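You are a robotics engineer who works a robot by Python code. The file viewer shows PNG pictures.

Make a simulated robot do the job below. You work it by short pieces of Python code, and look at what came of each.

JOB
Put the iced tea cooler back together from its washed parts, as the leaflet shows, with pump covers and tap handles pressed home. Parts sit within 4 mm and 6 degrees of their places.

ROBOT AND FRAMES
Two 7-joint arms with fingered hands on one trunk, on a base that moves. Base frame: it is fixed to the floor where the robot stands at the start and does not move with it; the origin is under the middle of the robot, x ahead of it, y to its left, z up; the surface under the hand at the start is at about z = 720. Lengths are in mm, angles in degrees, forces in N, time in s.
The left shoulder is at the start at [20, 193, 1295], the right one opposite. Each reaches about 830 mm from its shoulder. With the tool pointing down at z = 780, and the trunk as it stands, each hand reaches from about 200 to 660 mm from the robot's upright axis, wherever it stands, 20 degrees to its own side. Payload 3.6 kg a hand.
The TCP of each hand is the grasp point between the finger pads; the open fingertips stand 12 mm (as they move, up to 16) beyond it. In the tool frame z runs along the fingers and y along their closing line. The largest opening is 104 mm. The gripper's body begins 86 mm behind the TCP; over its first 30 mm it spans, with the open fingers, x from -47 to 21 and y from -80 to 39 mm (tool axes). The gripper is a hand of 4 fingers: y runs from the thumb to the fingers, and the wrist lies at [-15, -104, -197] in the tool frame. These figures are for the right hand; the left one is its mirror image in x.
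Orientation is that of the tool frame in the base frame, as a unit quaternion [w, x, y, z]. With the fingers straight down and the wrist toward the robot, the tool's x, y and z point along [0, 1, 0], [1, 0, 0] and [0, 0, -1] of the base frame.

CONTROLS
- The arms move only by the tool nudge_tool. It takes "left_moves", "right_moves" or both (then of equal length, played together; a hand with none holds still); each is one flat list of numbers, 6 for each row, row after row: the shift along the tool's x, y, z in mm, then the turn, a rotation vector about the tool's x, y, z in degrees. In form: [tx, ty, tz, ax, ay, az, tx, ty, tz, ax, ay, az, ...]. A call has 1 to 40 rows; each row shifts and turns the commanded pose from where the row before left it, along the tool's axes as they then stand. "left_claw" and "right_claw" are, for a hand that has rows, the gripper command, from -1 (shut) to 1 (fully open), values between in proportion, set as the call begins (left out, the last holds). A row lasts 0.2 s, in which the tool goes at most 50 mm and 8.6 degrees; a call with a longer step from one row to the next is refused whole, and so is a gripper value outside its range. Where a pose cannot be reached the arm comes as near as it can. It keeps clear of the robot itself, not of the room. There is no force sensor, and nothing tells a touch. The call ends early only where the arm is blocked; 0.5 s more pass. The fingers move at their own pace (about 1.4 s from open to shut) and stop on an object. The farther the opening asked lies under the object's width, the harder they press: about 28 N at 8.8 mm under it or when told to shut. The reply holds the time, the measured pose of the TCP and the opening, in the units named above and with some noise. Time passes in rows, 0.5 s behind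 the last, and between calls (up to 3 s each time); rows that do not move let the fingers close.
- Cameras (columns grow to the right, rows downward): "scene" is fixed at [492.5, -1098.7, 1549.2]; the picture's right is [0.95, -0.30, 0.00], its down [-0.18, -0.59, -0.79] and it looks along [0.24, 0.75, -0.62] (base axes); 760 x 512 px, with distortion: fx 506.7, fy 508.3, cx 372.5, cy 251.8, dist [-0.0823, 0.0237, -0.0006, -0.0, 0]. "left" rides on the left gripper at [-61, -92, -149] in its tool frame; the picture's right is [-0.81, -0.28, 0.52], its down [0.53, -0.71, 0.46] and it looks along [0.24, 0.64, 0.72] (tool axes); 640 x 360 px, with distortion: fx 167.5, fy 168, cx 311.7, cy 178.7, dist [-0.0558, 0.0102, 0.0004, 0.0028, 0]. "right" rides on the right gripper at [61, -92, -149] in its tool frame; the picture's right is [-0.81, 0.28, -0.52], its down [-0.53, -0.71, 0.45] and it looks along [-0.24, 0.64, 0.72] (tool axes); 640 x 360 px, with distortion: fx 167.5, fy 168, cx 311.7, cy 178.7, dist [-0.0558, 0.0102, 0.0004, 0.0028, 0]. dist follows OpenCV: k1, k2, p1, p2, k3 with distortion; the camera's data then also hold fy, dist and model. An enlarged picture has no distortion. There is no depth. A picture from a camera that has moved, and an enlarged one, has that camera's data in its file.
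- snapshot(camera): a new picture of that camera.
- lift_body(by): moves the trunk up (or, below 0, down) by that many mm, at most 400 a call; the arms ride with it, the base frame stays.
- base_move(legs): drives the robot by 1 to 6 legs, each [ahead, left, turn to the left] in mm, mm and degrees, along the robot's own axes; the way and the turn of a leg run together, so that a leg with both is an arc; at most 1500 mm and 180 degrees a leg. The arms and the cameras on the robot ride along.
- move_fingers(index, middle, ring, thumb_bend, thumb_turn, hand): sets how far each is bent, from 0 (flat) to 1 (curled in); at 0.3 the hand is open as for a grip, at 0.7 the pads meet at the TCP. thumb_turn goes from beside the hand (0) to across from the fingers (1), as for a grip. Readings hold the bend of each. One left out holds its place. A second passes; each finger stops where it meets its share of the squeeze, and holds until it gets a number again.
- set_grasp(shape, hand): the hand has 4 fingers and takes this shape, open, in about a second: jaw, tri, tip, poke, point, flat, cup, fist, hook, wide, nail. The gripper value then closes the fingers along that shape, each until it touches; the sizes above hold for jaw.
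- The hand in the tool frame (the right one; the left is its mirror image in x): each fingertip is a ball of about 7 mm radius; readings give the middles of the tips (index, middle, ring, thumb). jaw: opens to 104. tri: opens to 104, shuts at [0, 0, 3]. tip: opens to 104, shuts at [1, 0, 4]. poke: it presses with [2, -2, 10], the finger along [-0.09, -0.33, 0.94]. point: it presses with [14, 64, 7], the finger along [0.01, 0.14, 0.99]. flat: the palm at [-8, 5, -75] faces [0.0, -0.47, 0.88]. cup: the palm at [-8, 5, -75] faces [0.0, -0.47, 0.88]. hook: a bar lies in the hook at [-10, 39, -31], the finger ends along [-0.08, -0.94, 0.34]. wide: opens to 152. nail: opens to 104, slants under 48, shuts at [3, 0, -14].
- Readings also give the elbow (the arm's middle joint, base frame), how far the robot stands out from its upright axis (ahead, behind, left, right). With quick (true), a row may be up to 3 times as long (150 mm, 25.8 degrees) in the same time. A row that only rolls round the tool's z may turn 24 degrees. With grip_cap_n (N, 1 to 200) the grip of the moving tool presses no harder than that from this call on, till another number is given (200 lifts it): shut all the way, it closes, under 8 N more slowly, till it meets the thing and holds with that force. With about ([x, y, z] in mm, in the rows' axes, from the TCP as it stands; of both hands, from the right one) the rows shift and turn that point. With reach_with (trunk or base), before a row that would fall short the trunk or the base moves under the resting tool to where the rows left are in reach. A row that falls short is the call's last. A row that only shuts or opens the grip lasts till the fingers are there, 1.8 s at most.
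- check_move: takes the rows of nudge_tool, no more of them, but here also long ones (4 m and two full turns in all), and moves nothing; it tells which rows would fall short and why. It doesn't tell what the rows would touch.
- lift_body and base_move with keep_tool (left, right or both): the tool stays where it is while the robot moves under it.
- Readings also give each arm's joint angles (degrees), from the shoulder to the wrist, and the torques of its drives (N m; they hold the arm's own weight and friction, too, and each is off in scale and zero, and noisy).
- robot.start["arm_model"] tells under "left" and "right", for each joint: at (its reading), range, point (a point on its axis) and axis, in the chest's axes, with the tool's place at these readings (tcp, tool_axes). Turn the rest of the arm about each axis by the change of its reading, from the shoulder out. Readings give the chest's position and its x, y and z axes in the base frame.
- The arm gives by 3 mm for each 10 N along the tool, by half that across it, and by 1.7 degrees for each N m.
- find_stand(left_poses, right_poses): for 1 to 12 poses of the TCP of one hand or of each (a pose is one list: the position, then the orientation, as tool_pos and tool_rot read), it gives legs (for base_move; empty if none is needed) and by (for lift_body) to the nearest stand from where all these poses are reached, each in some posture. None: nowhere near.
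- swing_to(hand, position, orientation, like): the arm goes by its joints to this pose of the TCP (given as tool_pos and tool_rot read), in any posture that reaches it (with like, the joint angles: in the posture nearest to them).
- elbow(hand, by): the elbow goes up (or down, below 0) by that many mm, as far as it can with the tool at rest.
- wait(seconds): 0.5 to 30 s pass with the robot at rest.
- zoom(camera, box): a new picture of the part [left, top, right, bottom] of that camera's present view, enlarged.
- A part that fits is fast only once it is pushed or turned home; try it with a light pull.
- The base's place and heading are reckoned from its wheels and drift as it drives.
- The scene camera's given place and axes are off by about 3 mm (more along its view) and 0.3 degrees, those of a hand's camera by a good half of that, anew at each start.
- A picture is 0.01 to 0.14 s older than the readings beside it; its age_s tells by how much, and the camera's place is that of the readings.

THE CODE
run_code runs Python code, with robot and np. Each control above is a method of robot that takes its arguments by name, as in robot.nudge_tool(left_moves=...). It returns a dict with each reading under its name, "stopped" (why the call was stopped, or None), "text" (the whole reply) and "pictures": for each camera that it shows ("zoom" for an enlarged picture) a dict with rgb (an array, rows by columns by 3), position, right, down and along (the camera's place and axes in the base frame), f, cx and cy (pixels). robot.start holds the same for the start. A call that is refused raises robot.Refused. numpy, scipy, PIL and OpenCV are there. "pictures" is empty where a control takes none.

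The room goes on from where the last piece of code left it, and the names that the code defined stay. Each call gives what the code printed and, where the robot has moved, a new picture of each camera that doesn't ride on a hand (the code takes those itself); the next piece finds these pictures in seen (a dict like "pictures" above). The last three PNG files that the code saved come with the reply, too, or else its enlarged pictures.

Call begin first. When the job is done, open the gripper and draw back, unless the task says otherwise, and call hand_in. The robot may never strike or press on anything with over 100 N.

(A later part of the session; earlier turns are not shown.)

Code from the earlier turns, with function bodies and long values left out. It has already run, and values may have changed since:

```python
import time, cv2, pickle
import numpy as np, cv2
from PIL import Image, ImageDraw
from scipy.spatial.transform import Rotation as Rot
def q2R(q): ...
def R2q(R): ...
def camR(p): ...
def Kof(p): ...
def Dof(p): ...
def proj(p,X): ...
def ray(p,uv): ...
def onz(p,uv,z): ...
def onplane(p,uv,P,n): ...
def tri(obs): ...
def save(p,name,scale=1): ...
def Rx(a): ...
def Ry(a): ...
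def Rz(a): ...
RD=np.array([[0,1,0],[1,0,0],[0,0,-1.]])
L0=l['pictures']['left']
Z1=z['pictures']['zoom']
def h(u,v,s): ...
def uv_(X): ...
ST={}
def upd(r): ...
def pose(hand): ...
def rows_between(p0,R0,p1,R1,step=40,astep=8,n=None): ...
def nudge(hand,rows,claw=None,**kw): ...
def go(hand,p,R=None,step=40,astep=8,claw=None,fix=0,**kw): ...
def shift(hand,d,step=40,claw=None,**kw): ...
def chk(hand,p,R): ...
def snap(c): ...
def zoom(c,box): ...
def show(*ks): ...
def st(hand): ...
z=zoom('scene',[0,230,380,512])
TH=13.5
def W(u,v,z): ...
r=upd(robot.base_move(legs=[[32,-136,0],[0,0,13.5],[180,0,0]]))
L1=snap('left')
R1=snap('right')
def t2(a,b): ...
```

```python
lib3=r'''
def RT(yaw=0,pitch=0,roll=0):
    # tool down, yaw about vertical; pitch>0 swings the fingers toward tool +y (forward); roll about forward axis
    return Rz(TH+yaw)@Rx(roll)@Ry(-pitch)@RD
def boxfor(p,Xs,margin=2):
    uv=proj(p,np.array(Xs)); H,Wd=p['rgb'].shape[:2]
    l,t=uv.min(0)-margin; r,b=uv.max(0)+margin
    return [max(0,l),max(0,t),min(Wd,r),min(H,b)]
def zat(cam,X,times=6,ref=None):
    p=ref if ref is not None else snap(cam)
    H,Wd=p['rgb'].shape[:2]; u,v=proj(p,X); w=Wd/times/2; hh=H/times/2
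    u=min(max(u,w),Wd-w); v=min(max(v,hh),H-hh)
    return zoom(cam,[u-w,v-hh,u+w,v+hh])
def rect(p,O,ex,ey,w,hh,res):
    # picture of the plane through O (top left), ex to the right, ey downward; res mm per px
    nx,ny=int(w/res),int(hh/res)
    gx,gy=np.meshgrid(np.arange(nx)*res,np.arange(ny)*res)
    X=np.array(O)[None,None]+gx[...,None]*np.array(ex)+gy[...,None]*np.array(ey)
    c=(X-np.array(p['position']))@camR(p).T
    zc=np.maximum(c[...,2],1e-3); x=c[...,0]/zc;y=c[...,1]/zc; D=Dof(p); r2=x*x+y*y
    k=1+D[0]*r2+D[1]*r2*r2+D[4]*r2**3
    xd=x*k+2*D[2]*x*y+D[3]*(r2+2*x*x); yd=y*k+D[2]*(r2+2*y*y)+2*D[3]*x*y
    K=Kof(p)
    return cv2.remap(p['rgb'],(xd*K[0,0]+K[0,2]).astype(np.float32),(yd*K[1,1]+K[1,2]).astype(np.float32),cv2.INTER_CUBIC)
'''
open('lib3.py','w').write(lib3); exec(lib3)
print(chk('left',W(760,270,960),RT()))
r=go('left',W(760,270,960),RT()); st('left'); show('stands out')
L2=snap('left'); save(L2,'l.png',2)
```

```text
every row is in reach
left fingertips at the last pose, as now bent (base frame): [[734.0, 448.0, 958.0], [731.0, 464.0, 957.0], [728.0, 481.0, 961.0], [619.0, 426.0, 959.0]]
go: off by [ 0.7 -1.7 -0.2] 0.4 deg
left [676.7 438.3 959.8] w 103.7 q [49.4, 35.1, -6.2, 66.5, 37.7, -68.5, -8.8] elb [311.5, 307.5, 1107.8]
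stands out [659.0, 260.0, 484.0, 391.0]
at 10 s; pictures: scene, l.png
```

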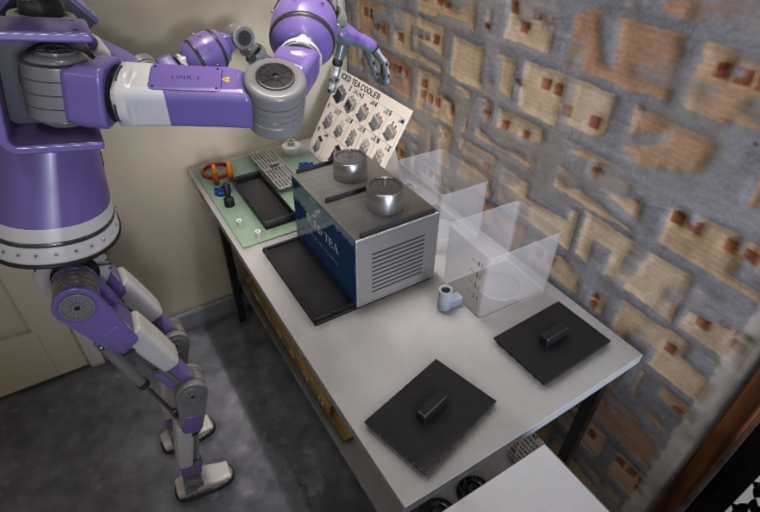

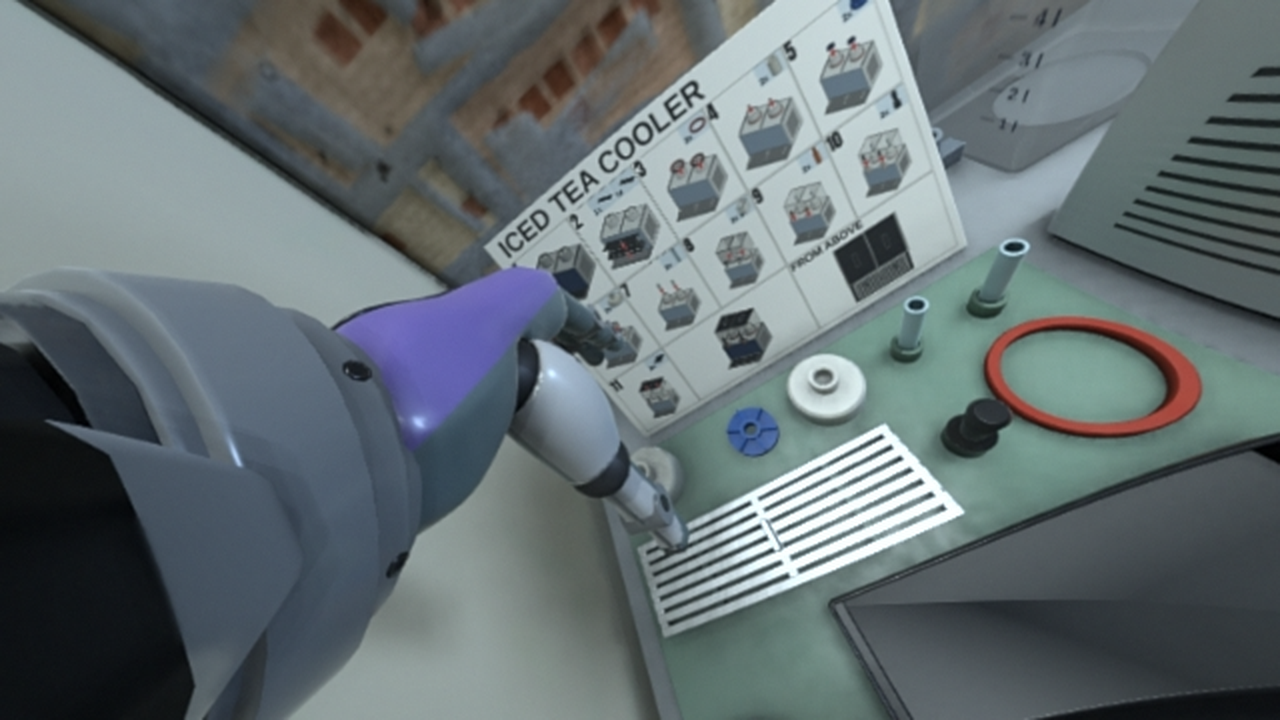

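```python
O=W(1015,342,988); ex=W(0,-1,0); ey=W(870-1015,0,734-988); Hh=np.linalg.norm(ey); ey/=Hh
def mosaic(cam,ref,O,ex,ey,w,hh,res,nx,ny):
    rows=[]
    for j in range(ny):
        row=[]
        for i in range(nx):
            o=O+ex*w/nx*i+ey*hh/ny*j
            b=boxfor(ref,[o,o+ex*w/nx,o+ey*hh/ny,o+ex*w/nx+ey*hh/ny],3)
            if b[2]-b[0]<8 or b[3]-b[1]<8: zz=ref
            else: zz=zoom(cam,b)
            row.append(rect(zz,o,ex,ey,w/nx,hh/ny,res))
        rows.append(np.hstack(row))
    return np.vstack(rows)
M=mosaic('left',L2,O+ey*30,ex,ey,420,270,0.15,5,3)
print(M.shape)
save(M[:1200,:1400],'a.png'); save(M[:1200,1400:],'b.png'); save(M[1150:,200:2600],'c.png',0.7)
```

```text
(1800, 2800, 3)
at 10 s; pictures: a.png, b.png, c.png
```

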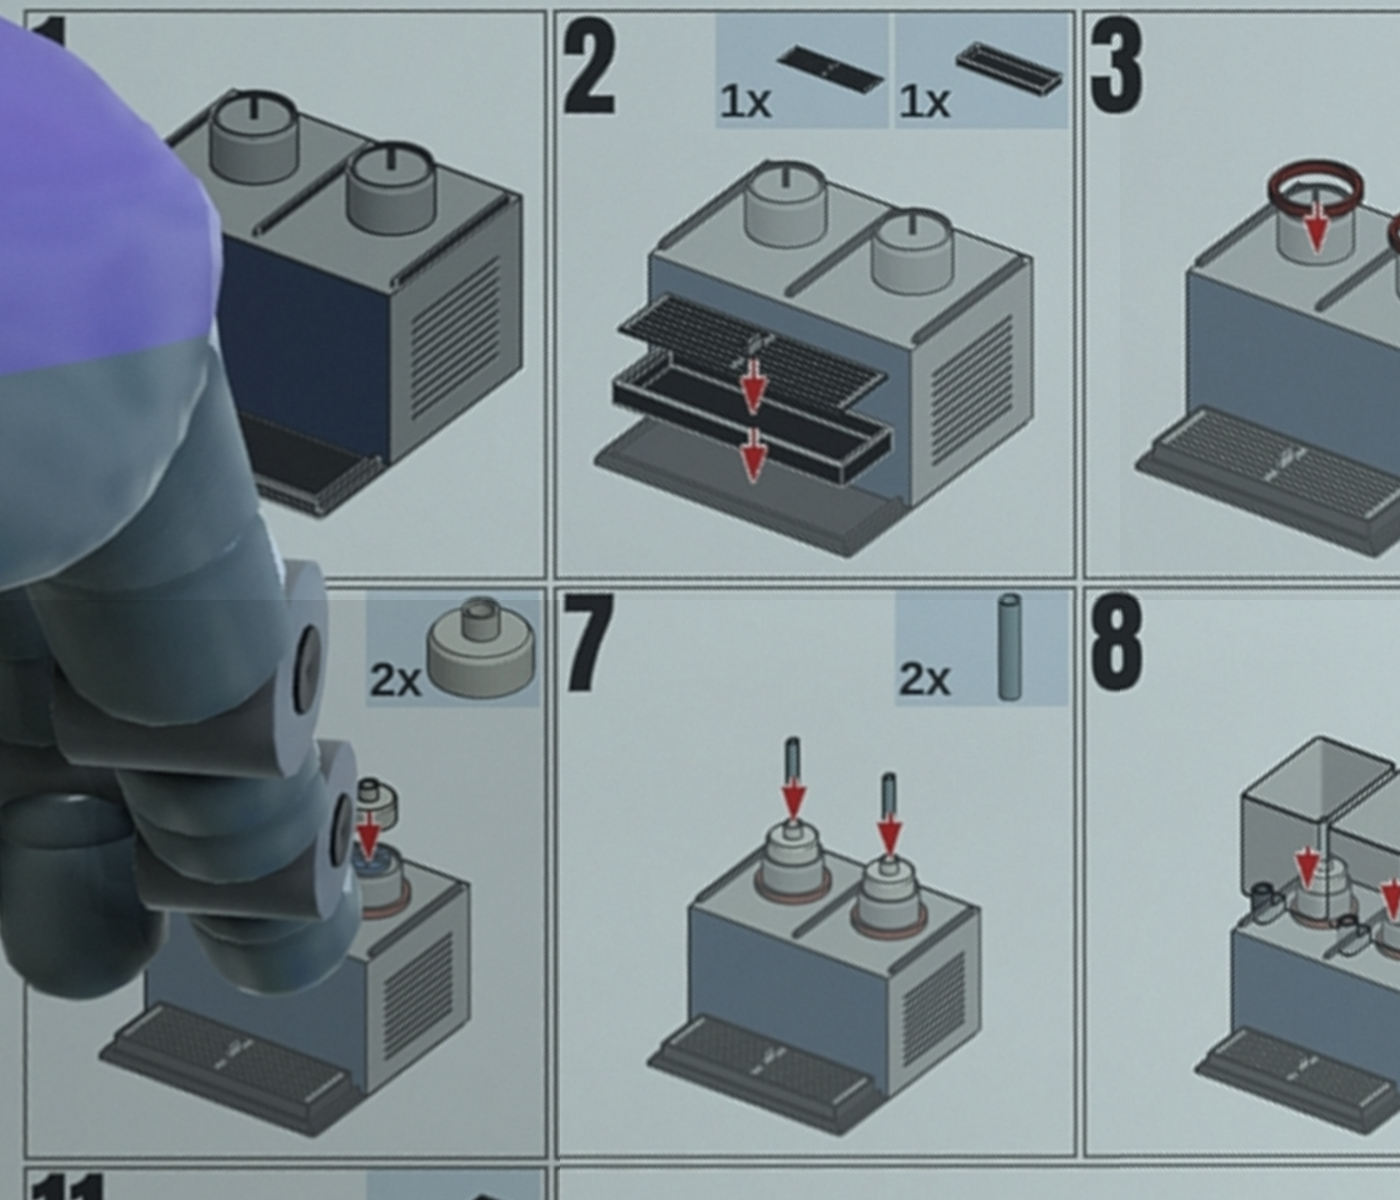

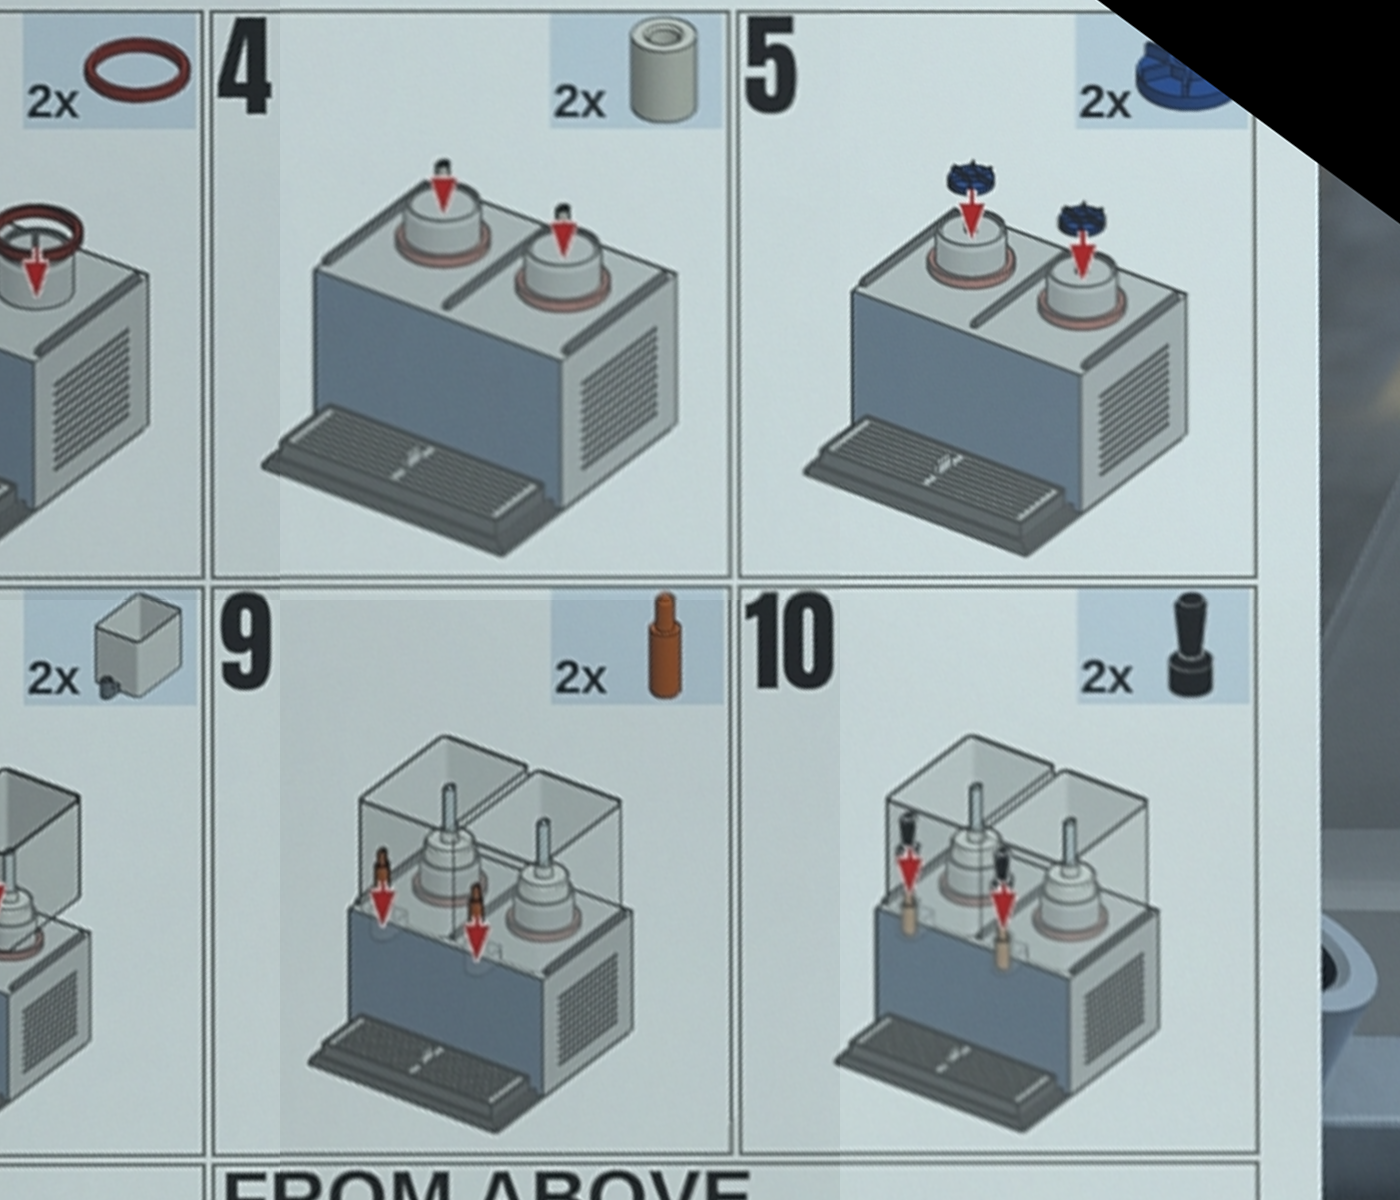

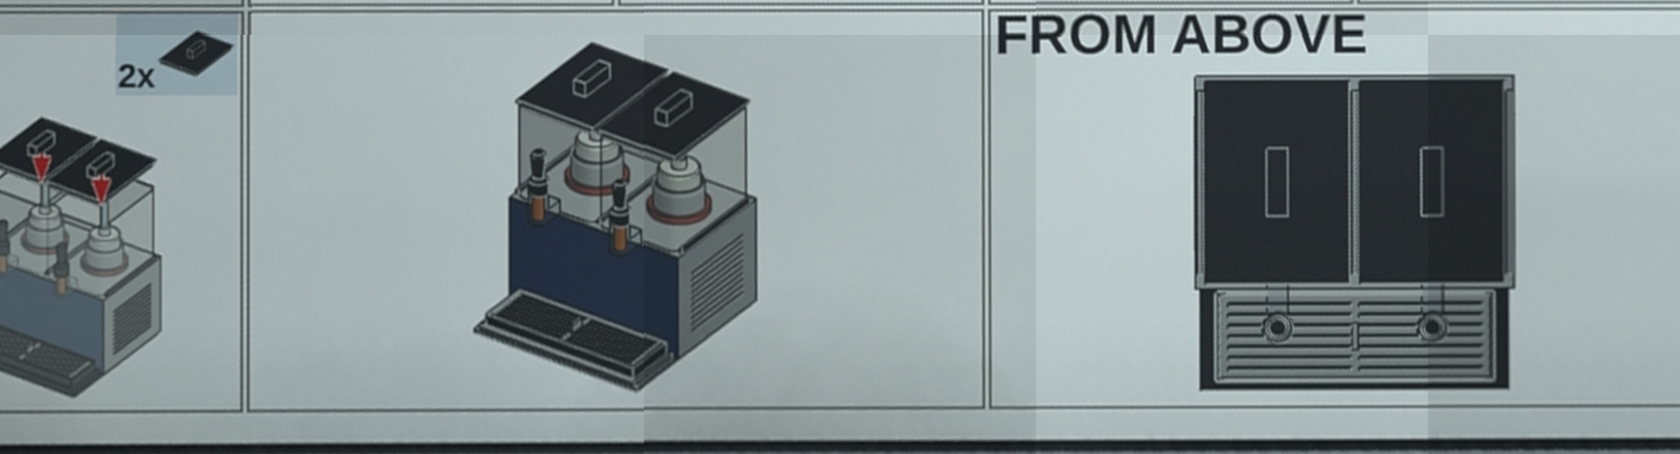

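```python
LO=O+ey*30; Lex=ex.copy(); Ley=ey.copy(); MREF=cv2.cvtColor(M,cv2.COLOR_RGB2GRAY)
# patch centres in mosaic px
PATCH=[(800,340),(1330,340),(1860,340),(2380,380),(820,930),(1340,930),(1890,930),(2410,930),(1100,1470),(2130,1470),(290,1450)]
def patchX(c): return LO+Lex*c[0]*0.15+Ley*c[1]*0.15
def hp(g): 
    g=g.astype(np.float32); return cv2.GaussianBlur(g,(0,0),2.5)-cv2.GaussianBlur(g,(0,0),20)
MH=hp(MREF)
def match_patch(cam,ref,c,half=170,srch=90):
    o=patchX((c[0]-half-srch,c[1]-half-srch)); sz=2*(half+srch)*0.15
    cs=np.array([o,o+Lex*sz,o+Ley*sz,o+(Lex+Ley)*sz])
    if (((cs-ref['position'])@ref['along'])<50).any(): return None
    uv=proj(ref,cs); H,Wd=ref['rgb'].shape[:2]
    if uv.min()<2 or uv[:,0].max()>Wd-2 or uv[:,1].max()>H-2: return None
    zz=zoom(cam,boxfor(ref,cs,3))
    im=hp(cv2.cvtColor(rect(zz,o,Lex,Ley,sz,sz,0.15),cv2.COLOR_RGB2GRAY))
    T=MH[c[1]-half:c[1]+half,c[0]-half:c[0]+half]
    cc=cv2.matchTemplate(im,T,cv2.TM_CCOEFF_NORMED); _,mx,_,(x,y)=cv2.minMaxLoc(cc)
    if mx<0.8 or x in(0,cc.shape[1]-1) or y in(0,cc.shape[0]-1): return None
    dx=.5*(cc[y,x-1]-cc[y,x+1])/(cc[y,x-1]-2*cc[y,x]+cc[y,x+1]); dy=.5*(cc[y-1,x]-cc[y+1,x])/(cc[y-1,x]-2*cc[y,x]+cc[y+1,x])
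    d=np.array([x+dx-srch,y+dy-srch]); X=patchX(np.array(c)+d)
    # direction in the raw camera's frame
    dirc=camR(ref)@(X-np.array(zz['position'])); 
    return dirc/np.linalg.norm(dirc),d*0.15,mx
OBS=[]
def collect(cam):
    upd(robot.wait(seconds=0.6)); ref=snap(cam); out=[]
    for i,c in enumerate(PATCH):
        m=match_patch(cam,ref,c)
        if m: OBS.append(dict(cam=cam,i=i,pos=np.array(ref['position']),R=camR(ref),d=m[0],view=len(VIEWS))); out.append((i,np.round(m[1],1).tolist()))
    VIEWS.append(ref); print(cam,out)
VIEWS=[]
t=time.time()
r=upd(robot.swing_to(hand='right',position=W(600,-480,1100).tolist(),orientation=R2q(RT(10)),like=[35,40,10,100,45,-90,10])); st('right')
collect('left'); print(time.time()-t)
poses=[((700,200,950),(-40,0,0)),((680,150,930),(-70,10,0)),((650,200,980),(0,30,0)),((700,120,980),(30,10,0)),((720,200,960),(0,0,-30)),((720,160,960),(0,10,30)),((600,150,1000),(-30,25,0))]
for p_,a_ in poses: print(p_,a_,chk('left',W(*p_),RT(*a_))[:150])
```

```text
right [ 696.4 -327.2 1100.6] w 103.8 q [30.0, 53.5, 5.9, 118.9, 58.5, -91.5, 11.4] elb [404.1, -506.3, 1127.1]
left [(0, [0.4000000059604645, 0.800000011920929]), (1, [0.6000000238418579, 0.800000011920929]), (2, [0.800000011920929, 0.699999988079071]), (4, [0.4000000059604645, 1.0]), (5, [0.699999988079071, 1.0]), (6, [0.8999999761581421, 1.0]), (7, [1.2000000476837158, 0.8999999761581421]), (8, [0.6000000238418579, 1.2000000476837158]), (9, [1.2000000476837158, 1.2999999523162842]), (10, [0.4000000059604645, 1.100000023841858])]
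16.39926815032959
(700, 200, 950) (-40, 0, 0) every row is in reach
left fingertips at the last pose, as now bent (base frame): [[683.0, 329.0, 948.0], [692.0, 344.0, 947.0], [700.0, 359.0, 951.0]
(680, 150, 930) (-70, 10, 0) every row is in reach
left fingertips at the last pose, as now bent (base frame): [[653.0, 256.0, 938.0], [668.0, 264.0, 938.0], [682.0, 273.0, 942.0]
(650, 200, 980) (0, 30, 0) every row is in reach
left fingertips at the last pose, as now bent (base frame): [[637.0, 355.0, 1007.0], [634.0, 372.0, 1007.0], [629.0, 388.0, 1011
(700, 120, 980) (30, 10, 0) every row is in reach
left fingertips at the last pose, as now bent (base frame): [[698.0, 318.0, 988.0], [688.0, 331.0, 988.0], [676.0, 344.0, 992.0]
(720, 200, 960) (0, 0, -30) every row is in reach
left fingertips at the last pose, as now bent (base frame): [[711.0, 372.0, 962.0], [709.0, 386.0, 952.0], [706.0, 403.0, 947.0]
(720, 160, 960) (0, 10, 30) every row is in reach
left fingertips at the last pose, as now bent (base frame): [[721.0, 331.0, 965.0], [718.0, 346.0, 972.0], [715.0, 358.0, 984.0]
(600, 150, 1000) (-30, 25, 0) every row is in reach
left fingertips at the last pose, as now bent (base frame): [[598.0, 267.0, 1023.0], [604.0, 283.0, 1022.0], [608.0, 300.0, 1026
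at 16 s; pictures: scene, 055_zoom.png, 056_zoom.png, 057_zoom.png
```

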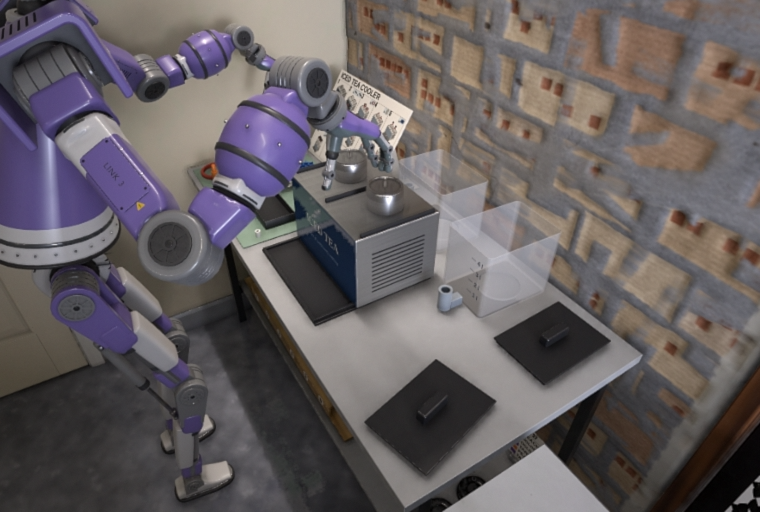

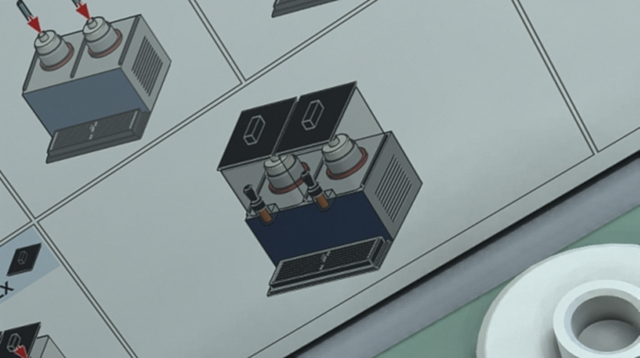

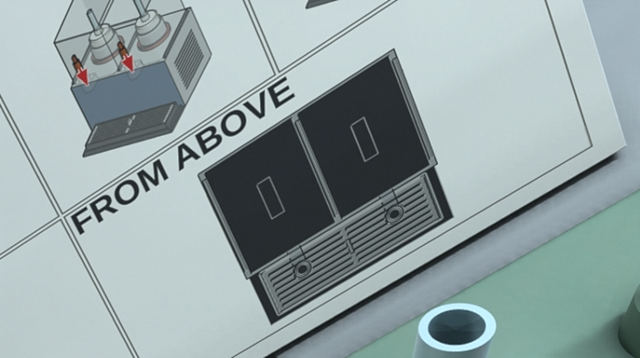

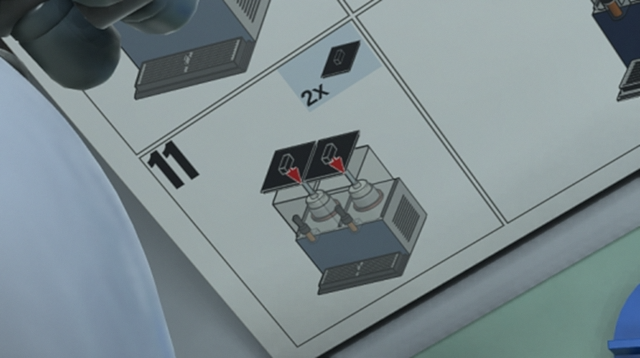

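```python
collect('left')
for p_,a_ in poses:
    r=go('left',W(*p_),RT(*a_)); 
    if r['stopped']: break
    print(ST['stands out'],ST['chest position']); collect('left')
save(VIEWS[-1],'l.png',1.5)
```

```text
left [(0, [0.4000000059604645, 0.800000011920929]), (1, [0.6000000238418579, 0.800000011920929]), (2, [0.699999988079071, 0.699999988079071]), (4, [0.4000000059604645, 1.0]), (5, [0.699999988079071, 1.0]), (6, [0.8999999761581421, 1.0]), (7, [1.2000000476837158, 0.8999999761581421]), (8, [0.6000000238418579, 1.2000000476837158]), (9, [1.2000000476837158, 1.2999999523162842]), (10, [0.4000000059604645, 1.0])]
go: off by [1.4 2.  0.2] 0.5 deg
[601.0, 260.0, 501.0, 521.0] [201.8, -96.2, 1298.6]
left [(2, [1.399999976158142, 1.7000000476837158]), (3, [1.899999976158142, 1.399999976158142]), (7, [2.200000047683716, 1.899999976158142]), (9, [2.5, 2.700000047683716]), (10, [0.699999988079071, 2.9000000953674316])]
go: off by [-1.  -0.3  1.3] 0.2 deg
[560.0, 260.0, 506.0, 521.0] [201.9, -96.3, 1298.6]
left [(4, [0.20000000298023224, 3.5]), (5, [0.8999999761581421, 3.5999999046325684]), (8, [0.699999988079071, 4.199999809265137])]
go: off by [-2.1 -0.2 -1. ] 0.3 deg
[534.0, 260.0, 416.0, 521.0] [201.5, -96.5, 1298.9]
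left [(0, [0.10000000149011612, 0.10000000149011612]), (1, [0.8999999761581421, -0.30000001192092896]), (2, [1.5, -0.30000001192092896]), (3, [2.200000047683716, -0.4000000059604645]), (4, [0.30000001192092896, 0.5]), (5, [1.0, 0.4000000059604645]), (6, [1.7999999523162842, 0.30000001192092896]), (7, [2.700000047683716, 0.30000001192092896]), (8, [0.8999999761581421, 1.0]), (10, [0.10000000149011612, 0.800000011920929])]
go: off by [1.5 0.3 1.4] 0.3 deg
[590.0, 260.0, 331.0, 520.0] [201.3, -96.2, 1298.7]
left [(0, [3.5999999046325684, 1.899999976158142]), (1, [3.5, 1.7000000476837158]), (2, [3.5999999046325684, 1.5]), (3, [3.700000047683716, 1.100000023841858]), (4, [3.799999952316284, 1.7000000476837158]), (5, [3.5999999046325684, 1.5]), (6, [3.700000047683716, 1.2999999523162842]), (7, [3.799999952316284, 1.2000000476837158]), (8, [3.700000047683716, 1.5]), (9, [3.9000000953674316, 1.100000023841858]), (10, [4.0, 1.5])]
go: off by [1.3 0.1 1.7] 0.3 deg
[621.0, 260.0, 516.0, 521.0] [201.3, -96.6, 1298.8]
left [(1, [-0.699999988079071, 0.8999999761581421]), (2, [-0.4000000059604645, 0.800000011920929]), (3, [-0.10000000149011612, 0.6000000238418579]), (5, [-0.30000001192092896, 1.2999999523162842]), (6, [0.10000000149011612, 1.100000023841858]), (7, [0.30000001192092896, 1.0]), (9, [0.4000000059604645, 1.600000023841858])]
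[614.0, 260.0, 362.0, 521.0] [201.4, -96.5, 1298.8]
left [(1, [2.9000000953674316, 2.0]), (2, [3.200000047683716, 1.7999999523162842]), (3, [3.700000047683716, 1.399999976158142]), (4, [2.799999952316284, 2.5999999046325684]), (5, [3.0, 2.299999952316284]), (6, [3.5, 2.0]), (7, [4.0, 1.7000000476837158]), (8, [3.200000047683716, 2.4000000953674316]), (9, [4.0, 2.0999999046325684]), (10, [2.799999952316284, 2.700000047683716])]
go: off by [-1.3  1.1 -2.4] 0.8 deg
[508.0, 260.0, 495.0, 521.0] [202.2, -95.2, 1298.5]
left [(3, [2.5999999046325684, 1.100000023841858]), (6, [2.200000047683716, 2.0]), (7, [2.799999952316284, 1.899999976158142]), (10, [0.0, 2.5])]
at 33 s; pictures: scene, l.png
```

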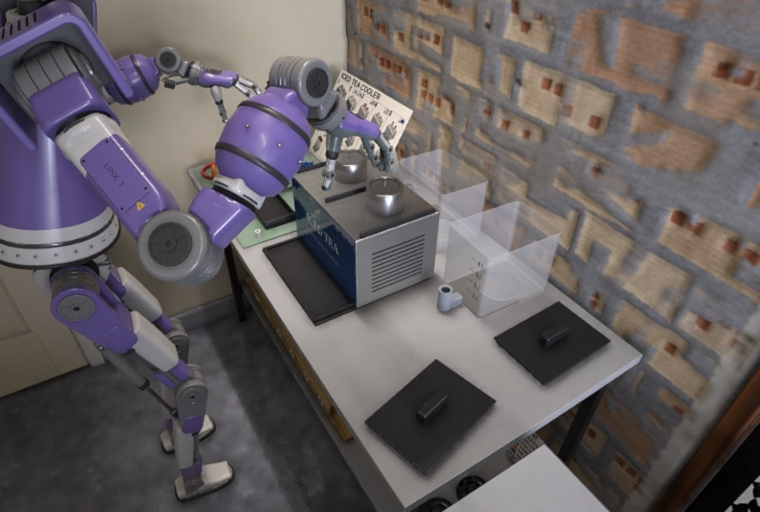

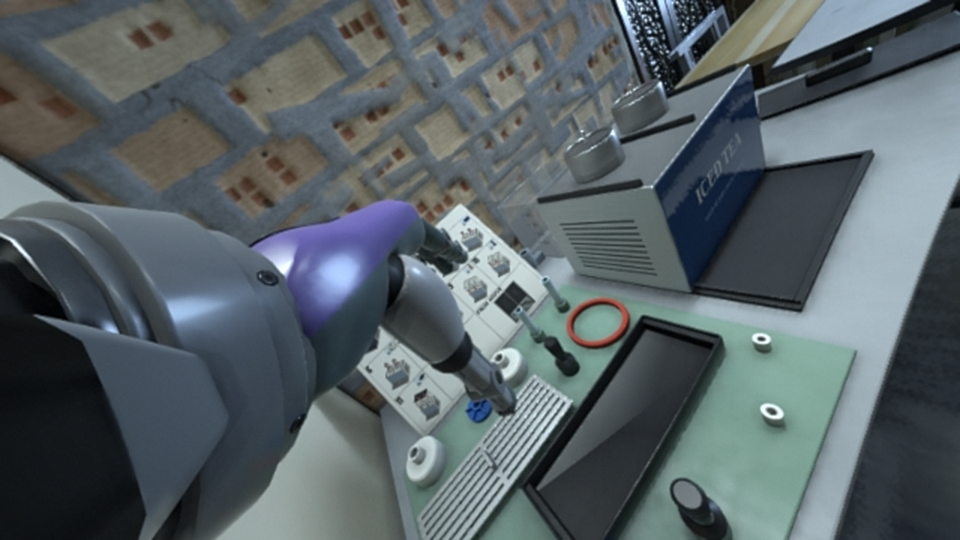

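```python
from scipy.optimize import least_squares
def solve_cal(OBS,cams):
    ids=sorted({o['i'] for o in OBS}); X0=np.array([patchX(PATCH[i]) for i in ids])
    def res(x,prior=True):
        out=[]
        for o in OBS:
            k=cams.index(o['cam']); dt=x[6*k:6*k+3]; dr=x[6*k+3:6*k+6]
            X=x[6*len(cams):].reshape(-1,3)[ids.index(o['i'])]
            R=Rot.from_rotvec(np.radians(dr)).as_matrix()@o['R']; pos=o['pos']+o['R'].T@dt
            c=R@(X-pos); out+=list(c-o['d']*(c@o['d']))
        if prior:
            for k in range(len(cams)): out+=list(x[6*k:6*k+3]/2*0.3)+list(x[6*k+3:6*k+6]/0.2*0.3)
        return np.array(out)
    s=least_squares(res,np.r_[np.zeros(6*len(cams)),X0.ravel()])
    r_=res(s.x,False).reshape(-1,3)
    cov=np.linalg.inv(s.jac.T@s.jac)*0.3**2
    with np.printoptions(precision=2):
        print('cal',s.x[:6*len(cams)],'sd',np.sqrt(np.diag(cov))[:6*len(cams)],'rms',np.sqrt((r_**2).sum(1).mean()))
        for v in sorted({o['view'] for o in OBS}):
            m=[j for j,o in enumerate(OBS) if o['view']==v]; print(v,r_[m].mean(0),r_[m].std(0))
    return s.x,ids
x,ids=solve_cal(OBS,['left'])
print([ (uv_(X)) for X in x[6:].reshape(-1,3)])
```

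```text
cal [-2.79 -0.71 -0.89  0.15 -0.42 -0.2 ] sd [0.32 0.35 0.19 0.04 0.04 0.02] rms 0.7744486796941231
0 [-0.16 -0.05  0.1 ] [0.12 0.13 0.09]
1 [-0.14 -0.03  0.1 ] [0.13 0.13 0.09]
2 [-0.55 -0.2  -0.15] [0.21 0.21 0.09]
3 [ 0.03 -0.01  0.03] [0.28 0.21 0.14]
4 [ 0.93  0.82 -0.17] [0.3  0.11 0.17]
5 [-0.78 -0.24  0.11] [0.5  0.37 0.13]
6 [ 0.67 -0.17 -0.16] [0.11 0.06 0.08]
7 [-0.   -0.06  0.01] [0.36 0.32 0.08]
8 [ 0.03 -0.47  0.05] [0.61 0.32 0.08]
[array([979.5, 221.7, 913.6]), array([979.1, 140.8, 913.9]), array([978.6,  59.7, 914.1]), array([975.6, -19.9, 908.8]), array([934.2, 218.6, 835.6]), array([933.9, 139.1, 835.8]), array([933.6,  55. , 836. ]), array([933.3, -24.7, 836.1]), array([892.9, 175.8, 764. ]), array([892.4,  17.7, 763.8]), array([894.8, 299.6, 766.8])]
at 33 s; pictures: none, as the robot has not moved
```

```python
CAL={'left':np.zeros(6),'right':np.zeros(6),'scene':np.zeros(6)}
def fixcam(p,c):
    p=dict(p); R=camR(p); p['raw_position']=np.array(p['position']); p['raw_R']=R
    p['position']=np.array(p['position'])+R.T@c[:3]; R2=Rot.from_rotvec(np.radians(c[3:])).as_matrix()@R
    p['right'],p['down'],p['along']=R2; return p
def circ(C,r,n=(0,0,1),k=72):
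    n=np.array(n,float);n/=np.linalg.norm(n); a=np.cross(n,[1,0,0] if abs(n[0])<.9 else [0,1,0]);a/=np.linalg.norm(a);b=np.cross(n,a)
    t=np.linspace(0,2*np.pi,k+1); return np.array(C)+r*(np.outer(np.cos(t),a)+np.outer(np.sin(t),b))
def draw(p,polys,scale=2,cols=None,width=1):
    im=Image.fromarray(p['rgb']); im=im.resize((int(im.width*scale),int(im.height*scale)),Image.LANCZOS); d=ImageDraw.Draw(im)
    C=cols or ['#00ff00','#ff00ff','#ffff00','#00ffff','#ff8000']
    for i,P in enumerate(polys):
        P=np.atleast_2d(P); uv=(np.atleast_2d(proj(p,P))+.5)*scale-.5
        if len(uv)==1:
            x,y=uv[0]; d.line([x-6,y,x+6,y],fill=C[i%len(C)]); d.line([x,y-6,x,y+6],fill=C[i%len(C)])
        else: d.line([tuple(a) for a in uv],fill=C[i%len(C)],width=width)
    return np.array(im)
def tips(hand):
    p,R=pose(hand); return p+np.array(ST[hand+'_fingertips'])@R.T
r=go('left',W(600,100,950),RT())
ims=[]
for shape in ['jaw','tri','tip','nail']:
    upd(robot.set_grasp(shape=shape,hand='left')); r=nudge('left',[0]*6,claw=-0.7); upd(robot.wait(seconds=1))
    print(shape,ST['left_gripper_width'],ST['left_fingertips'],ST['left_bend'])
    zz=zat('left',pose('left')[0],4); T=tips('left')
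    ims.append(draw(zz,[circ(t,7,t-zz['position']) for t in T]+[pose('left')[0]],1.2))
save(np.vstack([np.hstack(ims[:2]),np.hstack(ims[2:])]),'a.png')
```

```text
go: off by [ 1.1 -1.4  1.7] 0.6 deg
jaw 12.8 [[-5.9, 14.9, 4.6], [10.5, 15.2, 4.6], [26.9, 14.8, 0.2], [0.2, -16.2, 2.8]] [0.64, 0.64, 0.64, 0.66, 1.0]
tri 15.7 [[-7.9, 14.7, 3.8], [9.0, 15.2, 3.9], [24.9, -7.3, -55.0], [0.1, -16.9, 2.8]] [0.64, 0.64, 0.95, 0.64, 1.0]
tip 13.1 [[-0.3, 14.4, 4.2], [9.1, -4.6, -46.5], [24.9, -7.3, -55.0], [0.2, -16.4, 4.3]] [0.64, 0.93, 0.95, 0.67, 1.0]
nail 15.2 [[-2.9, 14.8, -13.1], [9.1, -4.6, -46.5], [24.2, -7.3, -55.3], [-2.7, -16.4, -15.0]] [0.73, 0.93, 0.95, 0.5, 1.0]
at 51 s; pictures: scene, a.png
```

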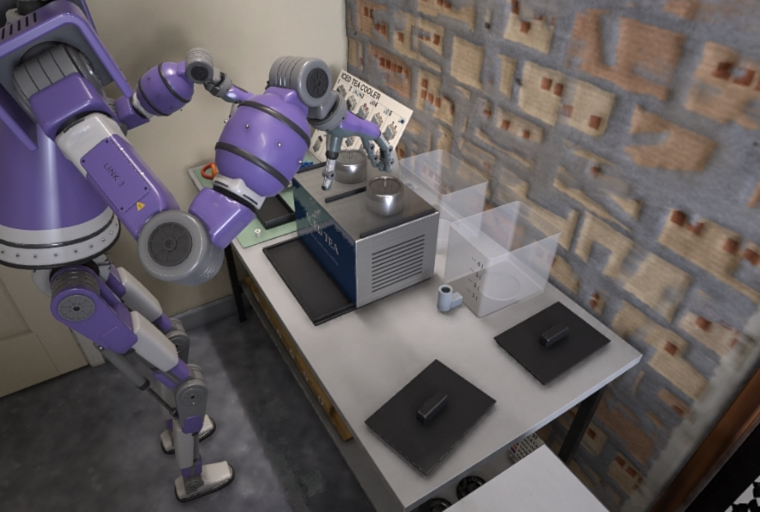

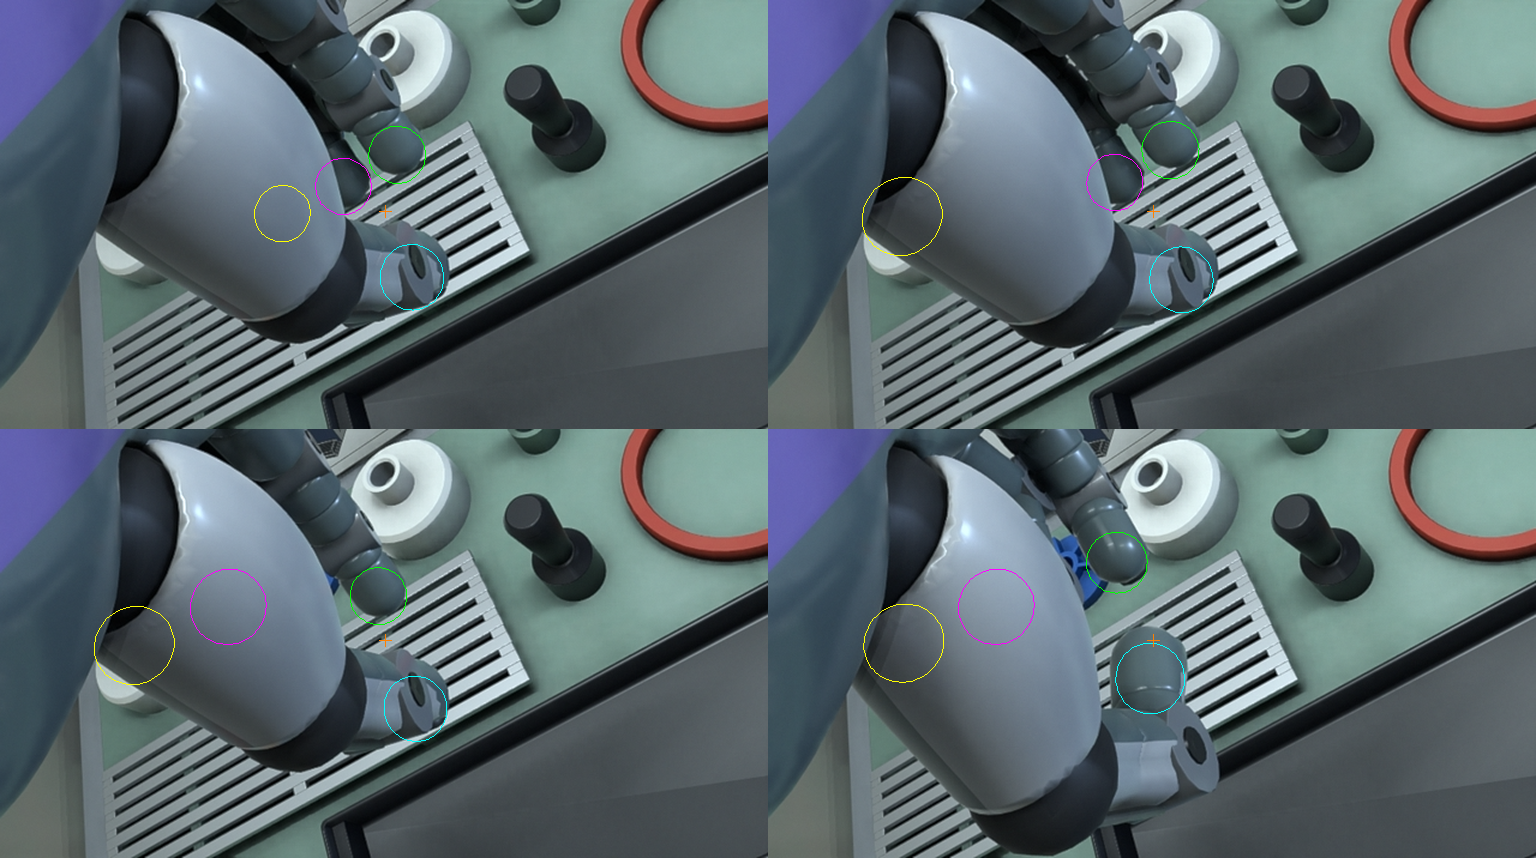

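```python
lib4=r'''
from scipy.ndimage import map_coordinates
from scipy.optimize import minimize
_snap0=lambda c: robot.snapshot(camera=c)['pictures'][c]
_zoom0=lambda c,box: robot.zoom(camera=c,box=[float(b) for b in box])['pictures']['zoom']
def snap(c): p=fixcam(_snap0(c),CAL[c]); p['cam']=c; return p
def zoom(c,box): p=fixcam(_zoom0(c,box),CAL[c]); p['cam']=c; return p
def zon(cam,Xs,ref=None,margin=2):
    ref=ref if ref is not None else snap(cam)
    b=boxfor(ref,Xs,margin); H,Wd=ref['rgb'].shape[:2]
    cx,cy=(b[0]+b[2])/2,(b[1]+b[3])/2; w=max(b[2]-b[0],Wd/6.)/2; hh=max(b[3]-b[1],H/6.)/2
    cx=min(max(cx,w),Wd-w); cy=min(max(cy,hh),H-hh)
    return zoom(cam,[cx-w,cy-hh,cx+w,cy+hh])
EU=Rz(TH)@np.array([1.,0,0]); EV=Rz(TH)@np.array([0,1.,0]); EZ=np.array([0,0,1.])
def top(p,C,half,res=None,grid=10,polys=(),hv=None):
    # view from above of the plane z=C[2]: up = +u, left = +v
    hv=hv or half; res=res or 2*max(half,hv)/700.
    O=np.array(C)+EU*half+EV*hv; im=Image.fromarray(rect(p,O,-EV,-EU,2*hv,2*half,res)); d=ImageDraw.Draw(im,'RGBA')
    u0,v0,_=uv_(O)
    if grid:
        for u in np.arange(np.ceil((u0-2*half)/grid)*grid,u0,grid):
            y=(u0-u)/res; d.line([0,y,im.width,y],fill=(255,255,0,70)); d.text((2,y-11),'%g'%u,fill=(255,255,0,255))
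        for v in np.arange(np.ceil((v0-2*hv)/grid)*grid,v0,grid):
            x=(v0-v)/res; d.line([x,0,x,im.height],fill=(255,255,0,70)); d.text((x+2,2),'%g'%v,fill=(255,255,0,255))
    cols=[(0,255,0,255),(255,0,255,255),(0,255,255,255),(255,128,0,255)]
    for i,P in enumerate(polys):
        o=np.array(p['position']); P=np.atleast_2d(P); P=o+(P-o)*((C[2]-o[2])/(P[:,2:3]-o[2]))
        d.line([((O-a)@EV/res,(O-a)@EU/res) for a in P],fill=cols[i%4])
    return np.array(im)
def fitc(p,C,r,srch=5,dr=1.0,pol=0,arc=None,res=None,chan=None,clip=None):
    # circle on plane z=C[2]; pol +1: brighter outside, -1: darker outside, 0 either; arc=(a0,a1) degrees in base frame
    res=res or max(0.1,r/200.); half=r+srch+dr+3; O=np.array(C,float)+np.array([-half,-half,0])
    im=rect(p,O,[1,0,0],[0,1,0],2*half,2*half,res).astype(np.float32)
    g=im.mean(2) if chan is None else im@np.array(chan,np.float32)
    g=cv2.GaussianBlur(g,(0,0),max(1.2,0.2/res)); gy,gx=np.gradient(g)
    t=np.radians(np.linspace(*(arc or (0,358)),150)); c,s=np.cos(t),np.sin(t)
    cl=clip or np.percentile(np.hypot(gx,gy),97)
    def sc(cx,cy,rr):
        xs=(half+np.asarray(cx)[...,None]+rr*c)/res; ys=(half+np.asarray(cy)[...,None]+rr*s)/res
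        v=map_coordinates(gx,[ys,xs],order=1)*c+map_coordinates(gy,[ys,xs],order=1)*s
        v=np.abs(v) if pol==0 else v*pol
        return np.tanh(v/cl).mean(-1)
    st_=max(0.25,2*res); gg=np.arange(-srch,srch+1e-6,st_); CX,CY=np.meshgrid(gg,gg); best=(-9,)
    for rr in (np.arange(r-dr,r+dr+1e-6,st_) if dr else [r]):
        S=sc(CX,CY,rr); k=S.argmax()
        if S.flat[k]>best[0]: best=(S.flat[k],CX.flat[k],CY.flat[k],rr)
    x0=np.array(best[1:]) if dr else np.array(best[1:3])
    m=minimize(lambda x:-sc(x[0],x[1],x[2] if dr else r),x0,method='Nelder-Mead',options=dict(initial_simplex=np.vstack([x0,x0+0.2*np.eye(len(x0))]),xatol=.01,fatol=1e-5))
    return np.array(C,float)+[m.x[0],m.x[1],0],(m.x[2] if dr else r),-m.fun
def tile(ims,n=2):
    H=max(i.shape[0] for i in ims);Wd=max(i.shape[1] for i in ims)
    ims=[np.pad(i,((0,H-i.shape[0]),(0,Wd-i.shape[1]),(0,0))) for i in ims]
    while len(ims)%n: ims.append(np.zeros_like(ims[0]))
    return np.vstack([np.hstack(ims[i:i+n]) for i in range(0,len(ims),n)])
def settle(t=0.5): return upd(robot.wait(seconds=t))
'''
open('lib4.py','w').write(lib4); exec(lib4)
upd(robot.set_grasp(shape='jaw',hand='left'))
SL=[W(530.7,-58.2,746),W(503.3,17.6,746)]
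OBS2=[];ims=[]
def collect2():
    settle(0.6); ref=snap('left')
    for i,C in enumerate(SL):
        uv=proj(ref,C)
        if not(20<uv[0]<620 and 20<uv[1]<340): continue
        zz=zat('left',C,6,ref); c,rr,s=fitc(zz,C,7.5,6,1.5,pol=-1); print(i,uv_(c),round(rr,2),round(s,2),uv)
        ims.append(top(zz,C,15,0.1,5,[circ(c,rr)]))
        if s>0.5:
            d=zz['raw_R']@(Rot.from_matrix(zz['raw_R'].T@camR(zz)).as_matrix()@(c-zz['position'])); d=camR(zz)@(c-zz['position'])
            OBS2.append(dict(cam='left',i=100+i,pos=zz['raw_position'],R=zz['raw_R'],d=d/np.linalg.norm(d),view=len(VIEWS)))
    VIEWS.append(ref)
r=go('left',W(510,25,830),RT()); st('left'); collect2()
save(tile(ims,2),'a.png'); save(VIEWS[-1],'l.png',1.5)
```

```text
go: off by [ 1.8  1.  -1.7] 0.3 deg
left [491.9 144.4 828.3] w 98.3 q [-4.2, 21.1, -16.5, 122.0, -1.8, -66.1, 27.6] elb [100.7, 185.2, 1005.8]
0 [528.6 -59.7 746. ] 6.92 0.96 [388.7 188.9]
1 [501.5  16.  746. ] 6.9 0.93 [350.  231.8]
at 54 s; pictures: scene, a.png, l.png
```

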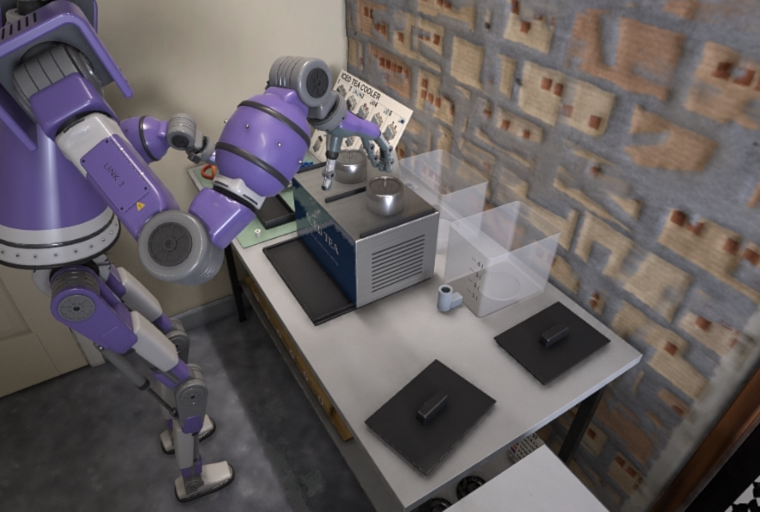

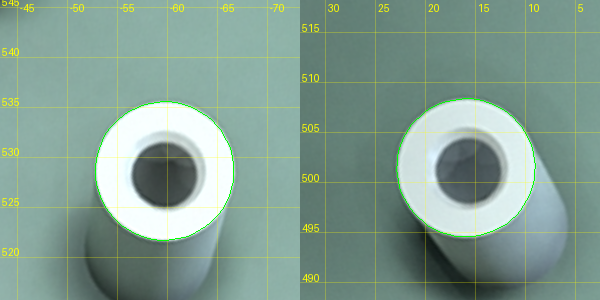

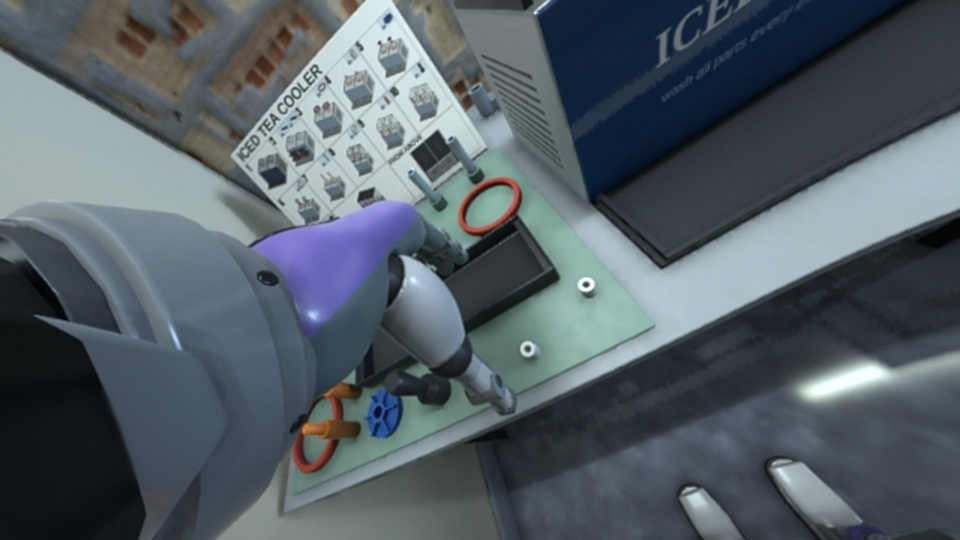

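```python
ims=[]
for p_,a_ in [((520,0,810),(-40,0,0)),((520,-20,810),(-85,0,0)),((520,-20,830),(-60,25,0)),((520,10,800),(0,25,0)),((520,0,800),(25,0,0)),((520,0,880),(0,0,-20)),((520,0,790),(0,0,0))]:
    c=chk('left',W(*p_),RT(*a_))
    if not c.startswith('every'): print(p_,a_,c[:200]); continue
    r=go('left',W(*p_),RT(*a_))
    if r['stopped']: break
    collect2()
save(tile(ims,5),'a.png')
_patchX=patchX
def solve_cal(OBS,cams,w=None):
    ids=sorted({o['i'] for o in OBS}); X0=np.array([patchX(PATCH[i]) if i<100 else FEAT[i] for i in ids])
    def res(x,prior=True):
        out=[]
        for o in OBS:
            k=cams.index(o['cam']); dt=x[6*k:6*k+3]; dr=x[6*k+3:6*k+6]
            X=x[6*len(cams):].reshape(-1,3)[ids.index(o['i'])]
            R=Rot.from_rotvec(np.radians(dr)).as_matrix()@o['R']; pos=o['pos']+o['R'].T@dt
            c=R@(X-pos); out+=list((c-o['d']*(c@o['d']))*(1 if (o['i']>=100 or not prior) else 0.25))
        if prior:
            for k in range(len(cams)): out+=list(x[6*k:6*k+3]/2*0.3)+list(x[6*k+3:6*k+6]/0.2*0.3)
        return np.array(out)
    s=least_squares(res,np.r_[np.zeros(6*len(cams)),X0.ravel()])
    r_=res(s.x,False).reshape(-1,3)
    cov=np.linalg.inv(s.jac.T@s.jac)*0.3**2
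    with np.printoptions(precision=2):
        print('cal',s.x[:6*len(cams)],'sd',np.sqrt(np.diag(cov))[:6*len(cams)],'rms',np.sqrt((r_**2).sum(1).mean()))
        for v in sorted({o['view'] for o in OBS}):
            m=[j for j,o in enumerate(OBS) if o['view']==v]; print(v,r_[m].mean(0),r_[m].std(0))
    return s.x,ids
FEAT={100:SL[0],101:SL[1]}
x,ids=solve_cal(OBS+OBS2,['left']); print([uv_(X) for X in x[-6:].reshape(-1,3)])
x2,ids=solve_cal(OBS2,['left']); print([uv_(X) for X in x2[-6:].reshape(-1,3)])
```

```text
go: off by [-2.1  1.   2.4] 0.4 deg
0 [527.2 -60.3 746. ] 6.92 0.95 [348.2 186.5]
1 [500.1  15.5 746. ] 6.91 0.89 [343.2 242.7]
0 [526.  -57.9 746. ] 6.9 0.79 [324.5 205.6]
1 [498.9  17.7 746. ] 6.93 0.88 [359.7 249.3]
go: off by [ 1.5  0.1 -0.4] 0.3 deg
0 [526.3 -59.4 746. ] 6.89 0.91 [351.8 227.9]
1 [499.3  16.2 746. ] 6.93 0.84 [357.7 285.4]
0 [527.9 -61.2 746. ] 6.9 0.96 [386.7 207.1]
1 [500.8  14.4 746. ] 6.77 0.5 [336.7 253.9]
0 [528.2 -59.9 746. ] 6.86 0.96 [380.1 210.9]
1 [502.3  15.3 746. ] 6.18 0.35 [322.3 236.2]
(520, 0, 880) (0, 0, -20) left hand would fall short: row 2, 3, 4 (row 2: joint 5 at its end (1 is at the shoulder); short by 19.0 mm and 7.0 degrees; another posture of the arm reaches the last pose; with reach_with the robot
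(520, 0, 790) (0, 0, 0) left hand would fall short: row 3 (row 3: joint 5 at its end (1 is at the shoulder); short by 4.0 mm and 8.0 degrees; another posture of the arm reaches the last pose; with reach_with the robot looks 
cal [-3.23  0.5  -0.8   0.03 -0.42 -0.19] sd [0.5  0.51 0.62 0.09 0.09 0.08] rms 0.7632827160160783
0 [-0.12 -0.12  0.08] [0.14 0.16 0.09]
1 [-0.1  -0.1   0.08] [0.15 0.17 0.1 ]
2 [-0.31 -0.14 -0.13] [0.16 0.21 0.07]
3 [ 0.09  0.16 -0.05] [0.24 0.18 0.11]
4 [ 0.93  0.85 -0.17] [0.31 0.13 0.17]
5 [-0.9  -0.4   0.13] [0.47 0.3  0.14]
6 [ 0.75 -0.31 -0.21] [0.1  0.04 0.09]
7 [0.08 0.04 0.03] [0.35 0.31 0.08]
8 [ 0.1  -0.23  0.01] [0.5  0.31 0.02]
9 [ 0.41 -0.07 -0.11] [0.   0.18 0.09]
10 [ 0.01  0.49 -0.09] [0.04 0.11 0.05]
11 [-0.3  -0.34  0.15] [0.1  0.17 0.05]
12 [ 0.1  -0.02 -0.03] [0.04 0.1  0.06]
13 [-0.49  0.33  0.1 ] [0.13 0.16 0.11]
14 [ 0.32 -0.68  0.  ] [0. 0. 0.]
[array([528. , -58.8, 745.2]), array([501.6,  17.7, 744.8])]
cal [-2.52  0.61 -0.72  0.01 -0.24 -0.22] sd [0.73 0.79 1.19 0.17 0.16 0.16] rms 0.5330510799198714
9 [ 0.51 -0.1  -0.14] [0.02 0.15 0.09]
10 [ 0.05  0.48 -0.1 ] [0.04 0.11 0.05]
11 [-0.27 -0.31  0.13] [0.13 0.15 0.05]
12 [ 0.09  0.01 -0.05] [0.02 0.1  0.05]
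13 [-0.54  0.28  0.12] [0.13 0.13 0.12]
14 [ 0.27 -0.72  0.03] [0. 0. 0.]
[array([528. , -58.7, 745.4]), array([501.6,  17.6, 744.9])]
at 66 s; pictures: scene, a.png
```

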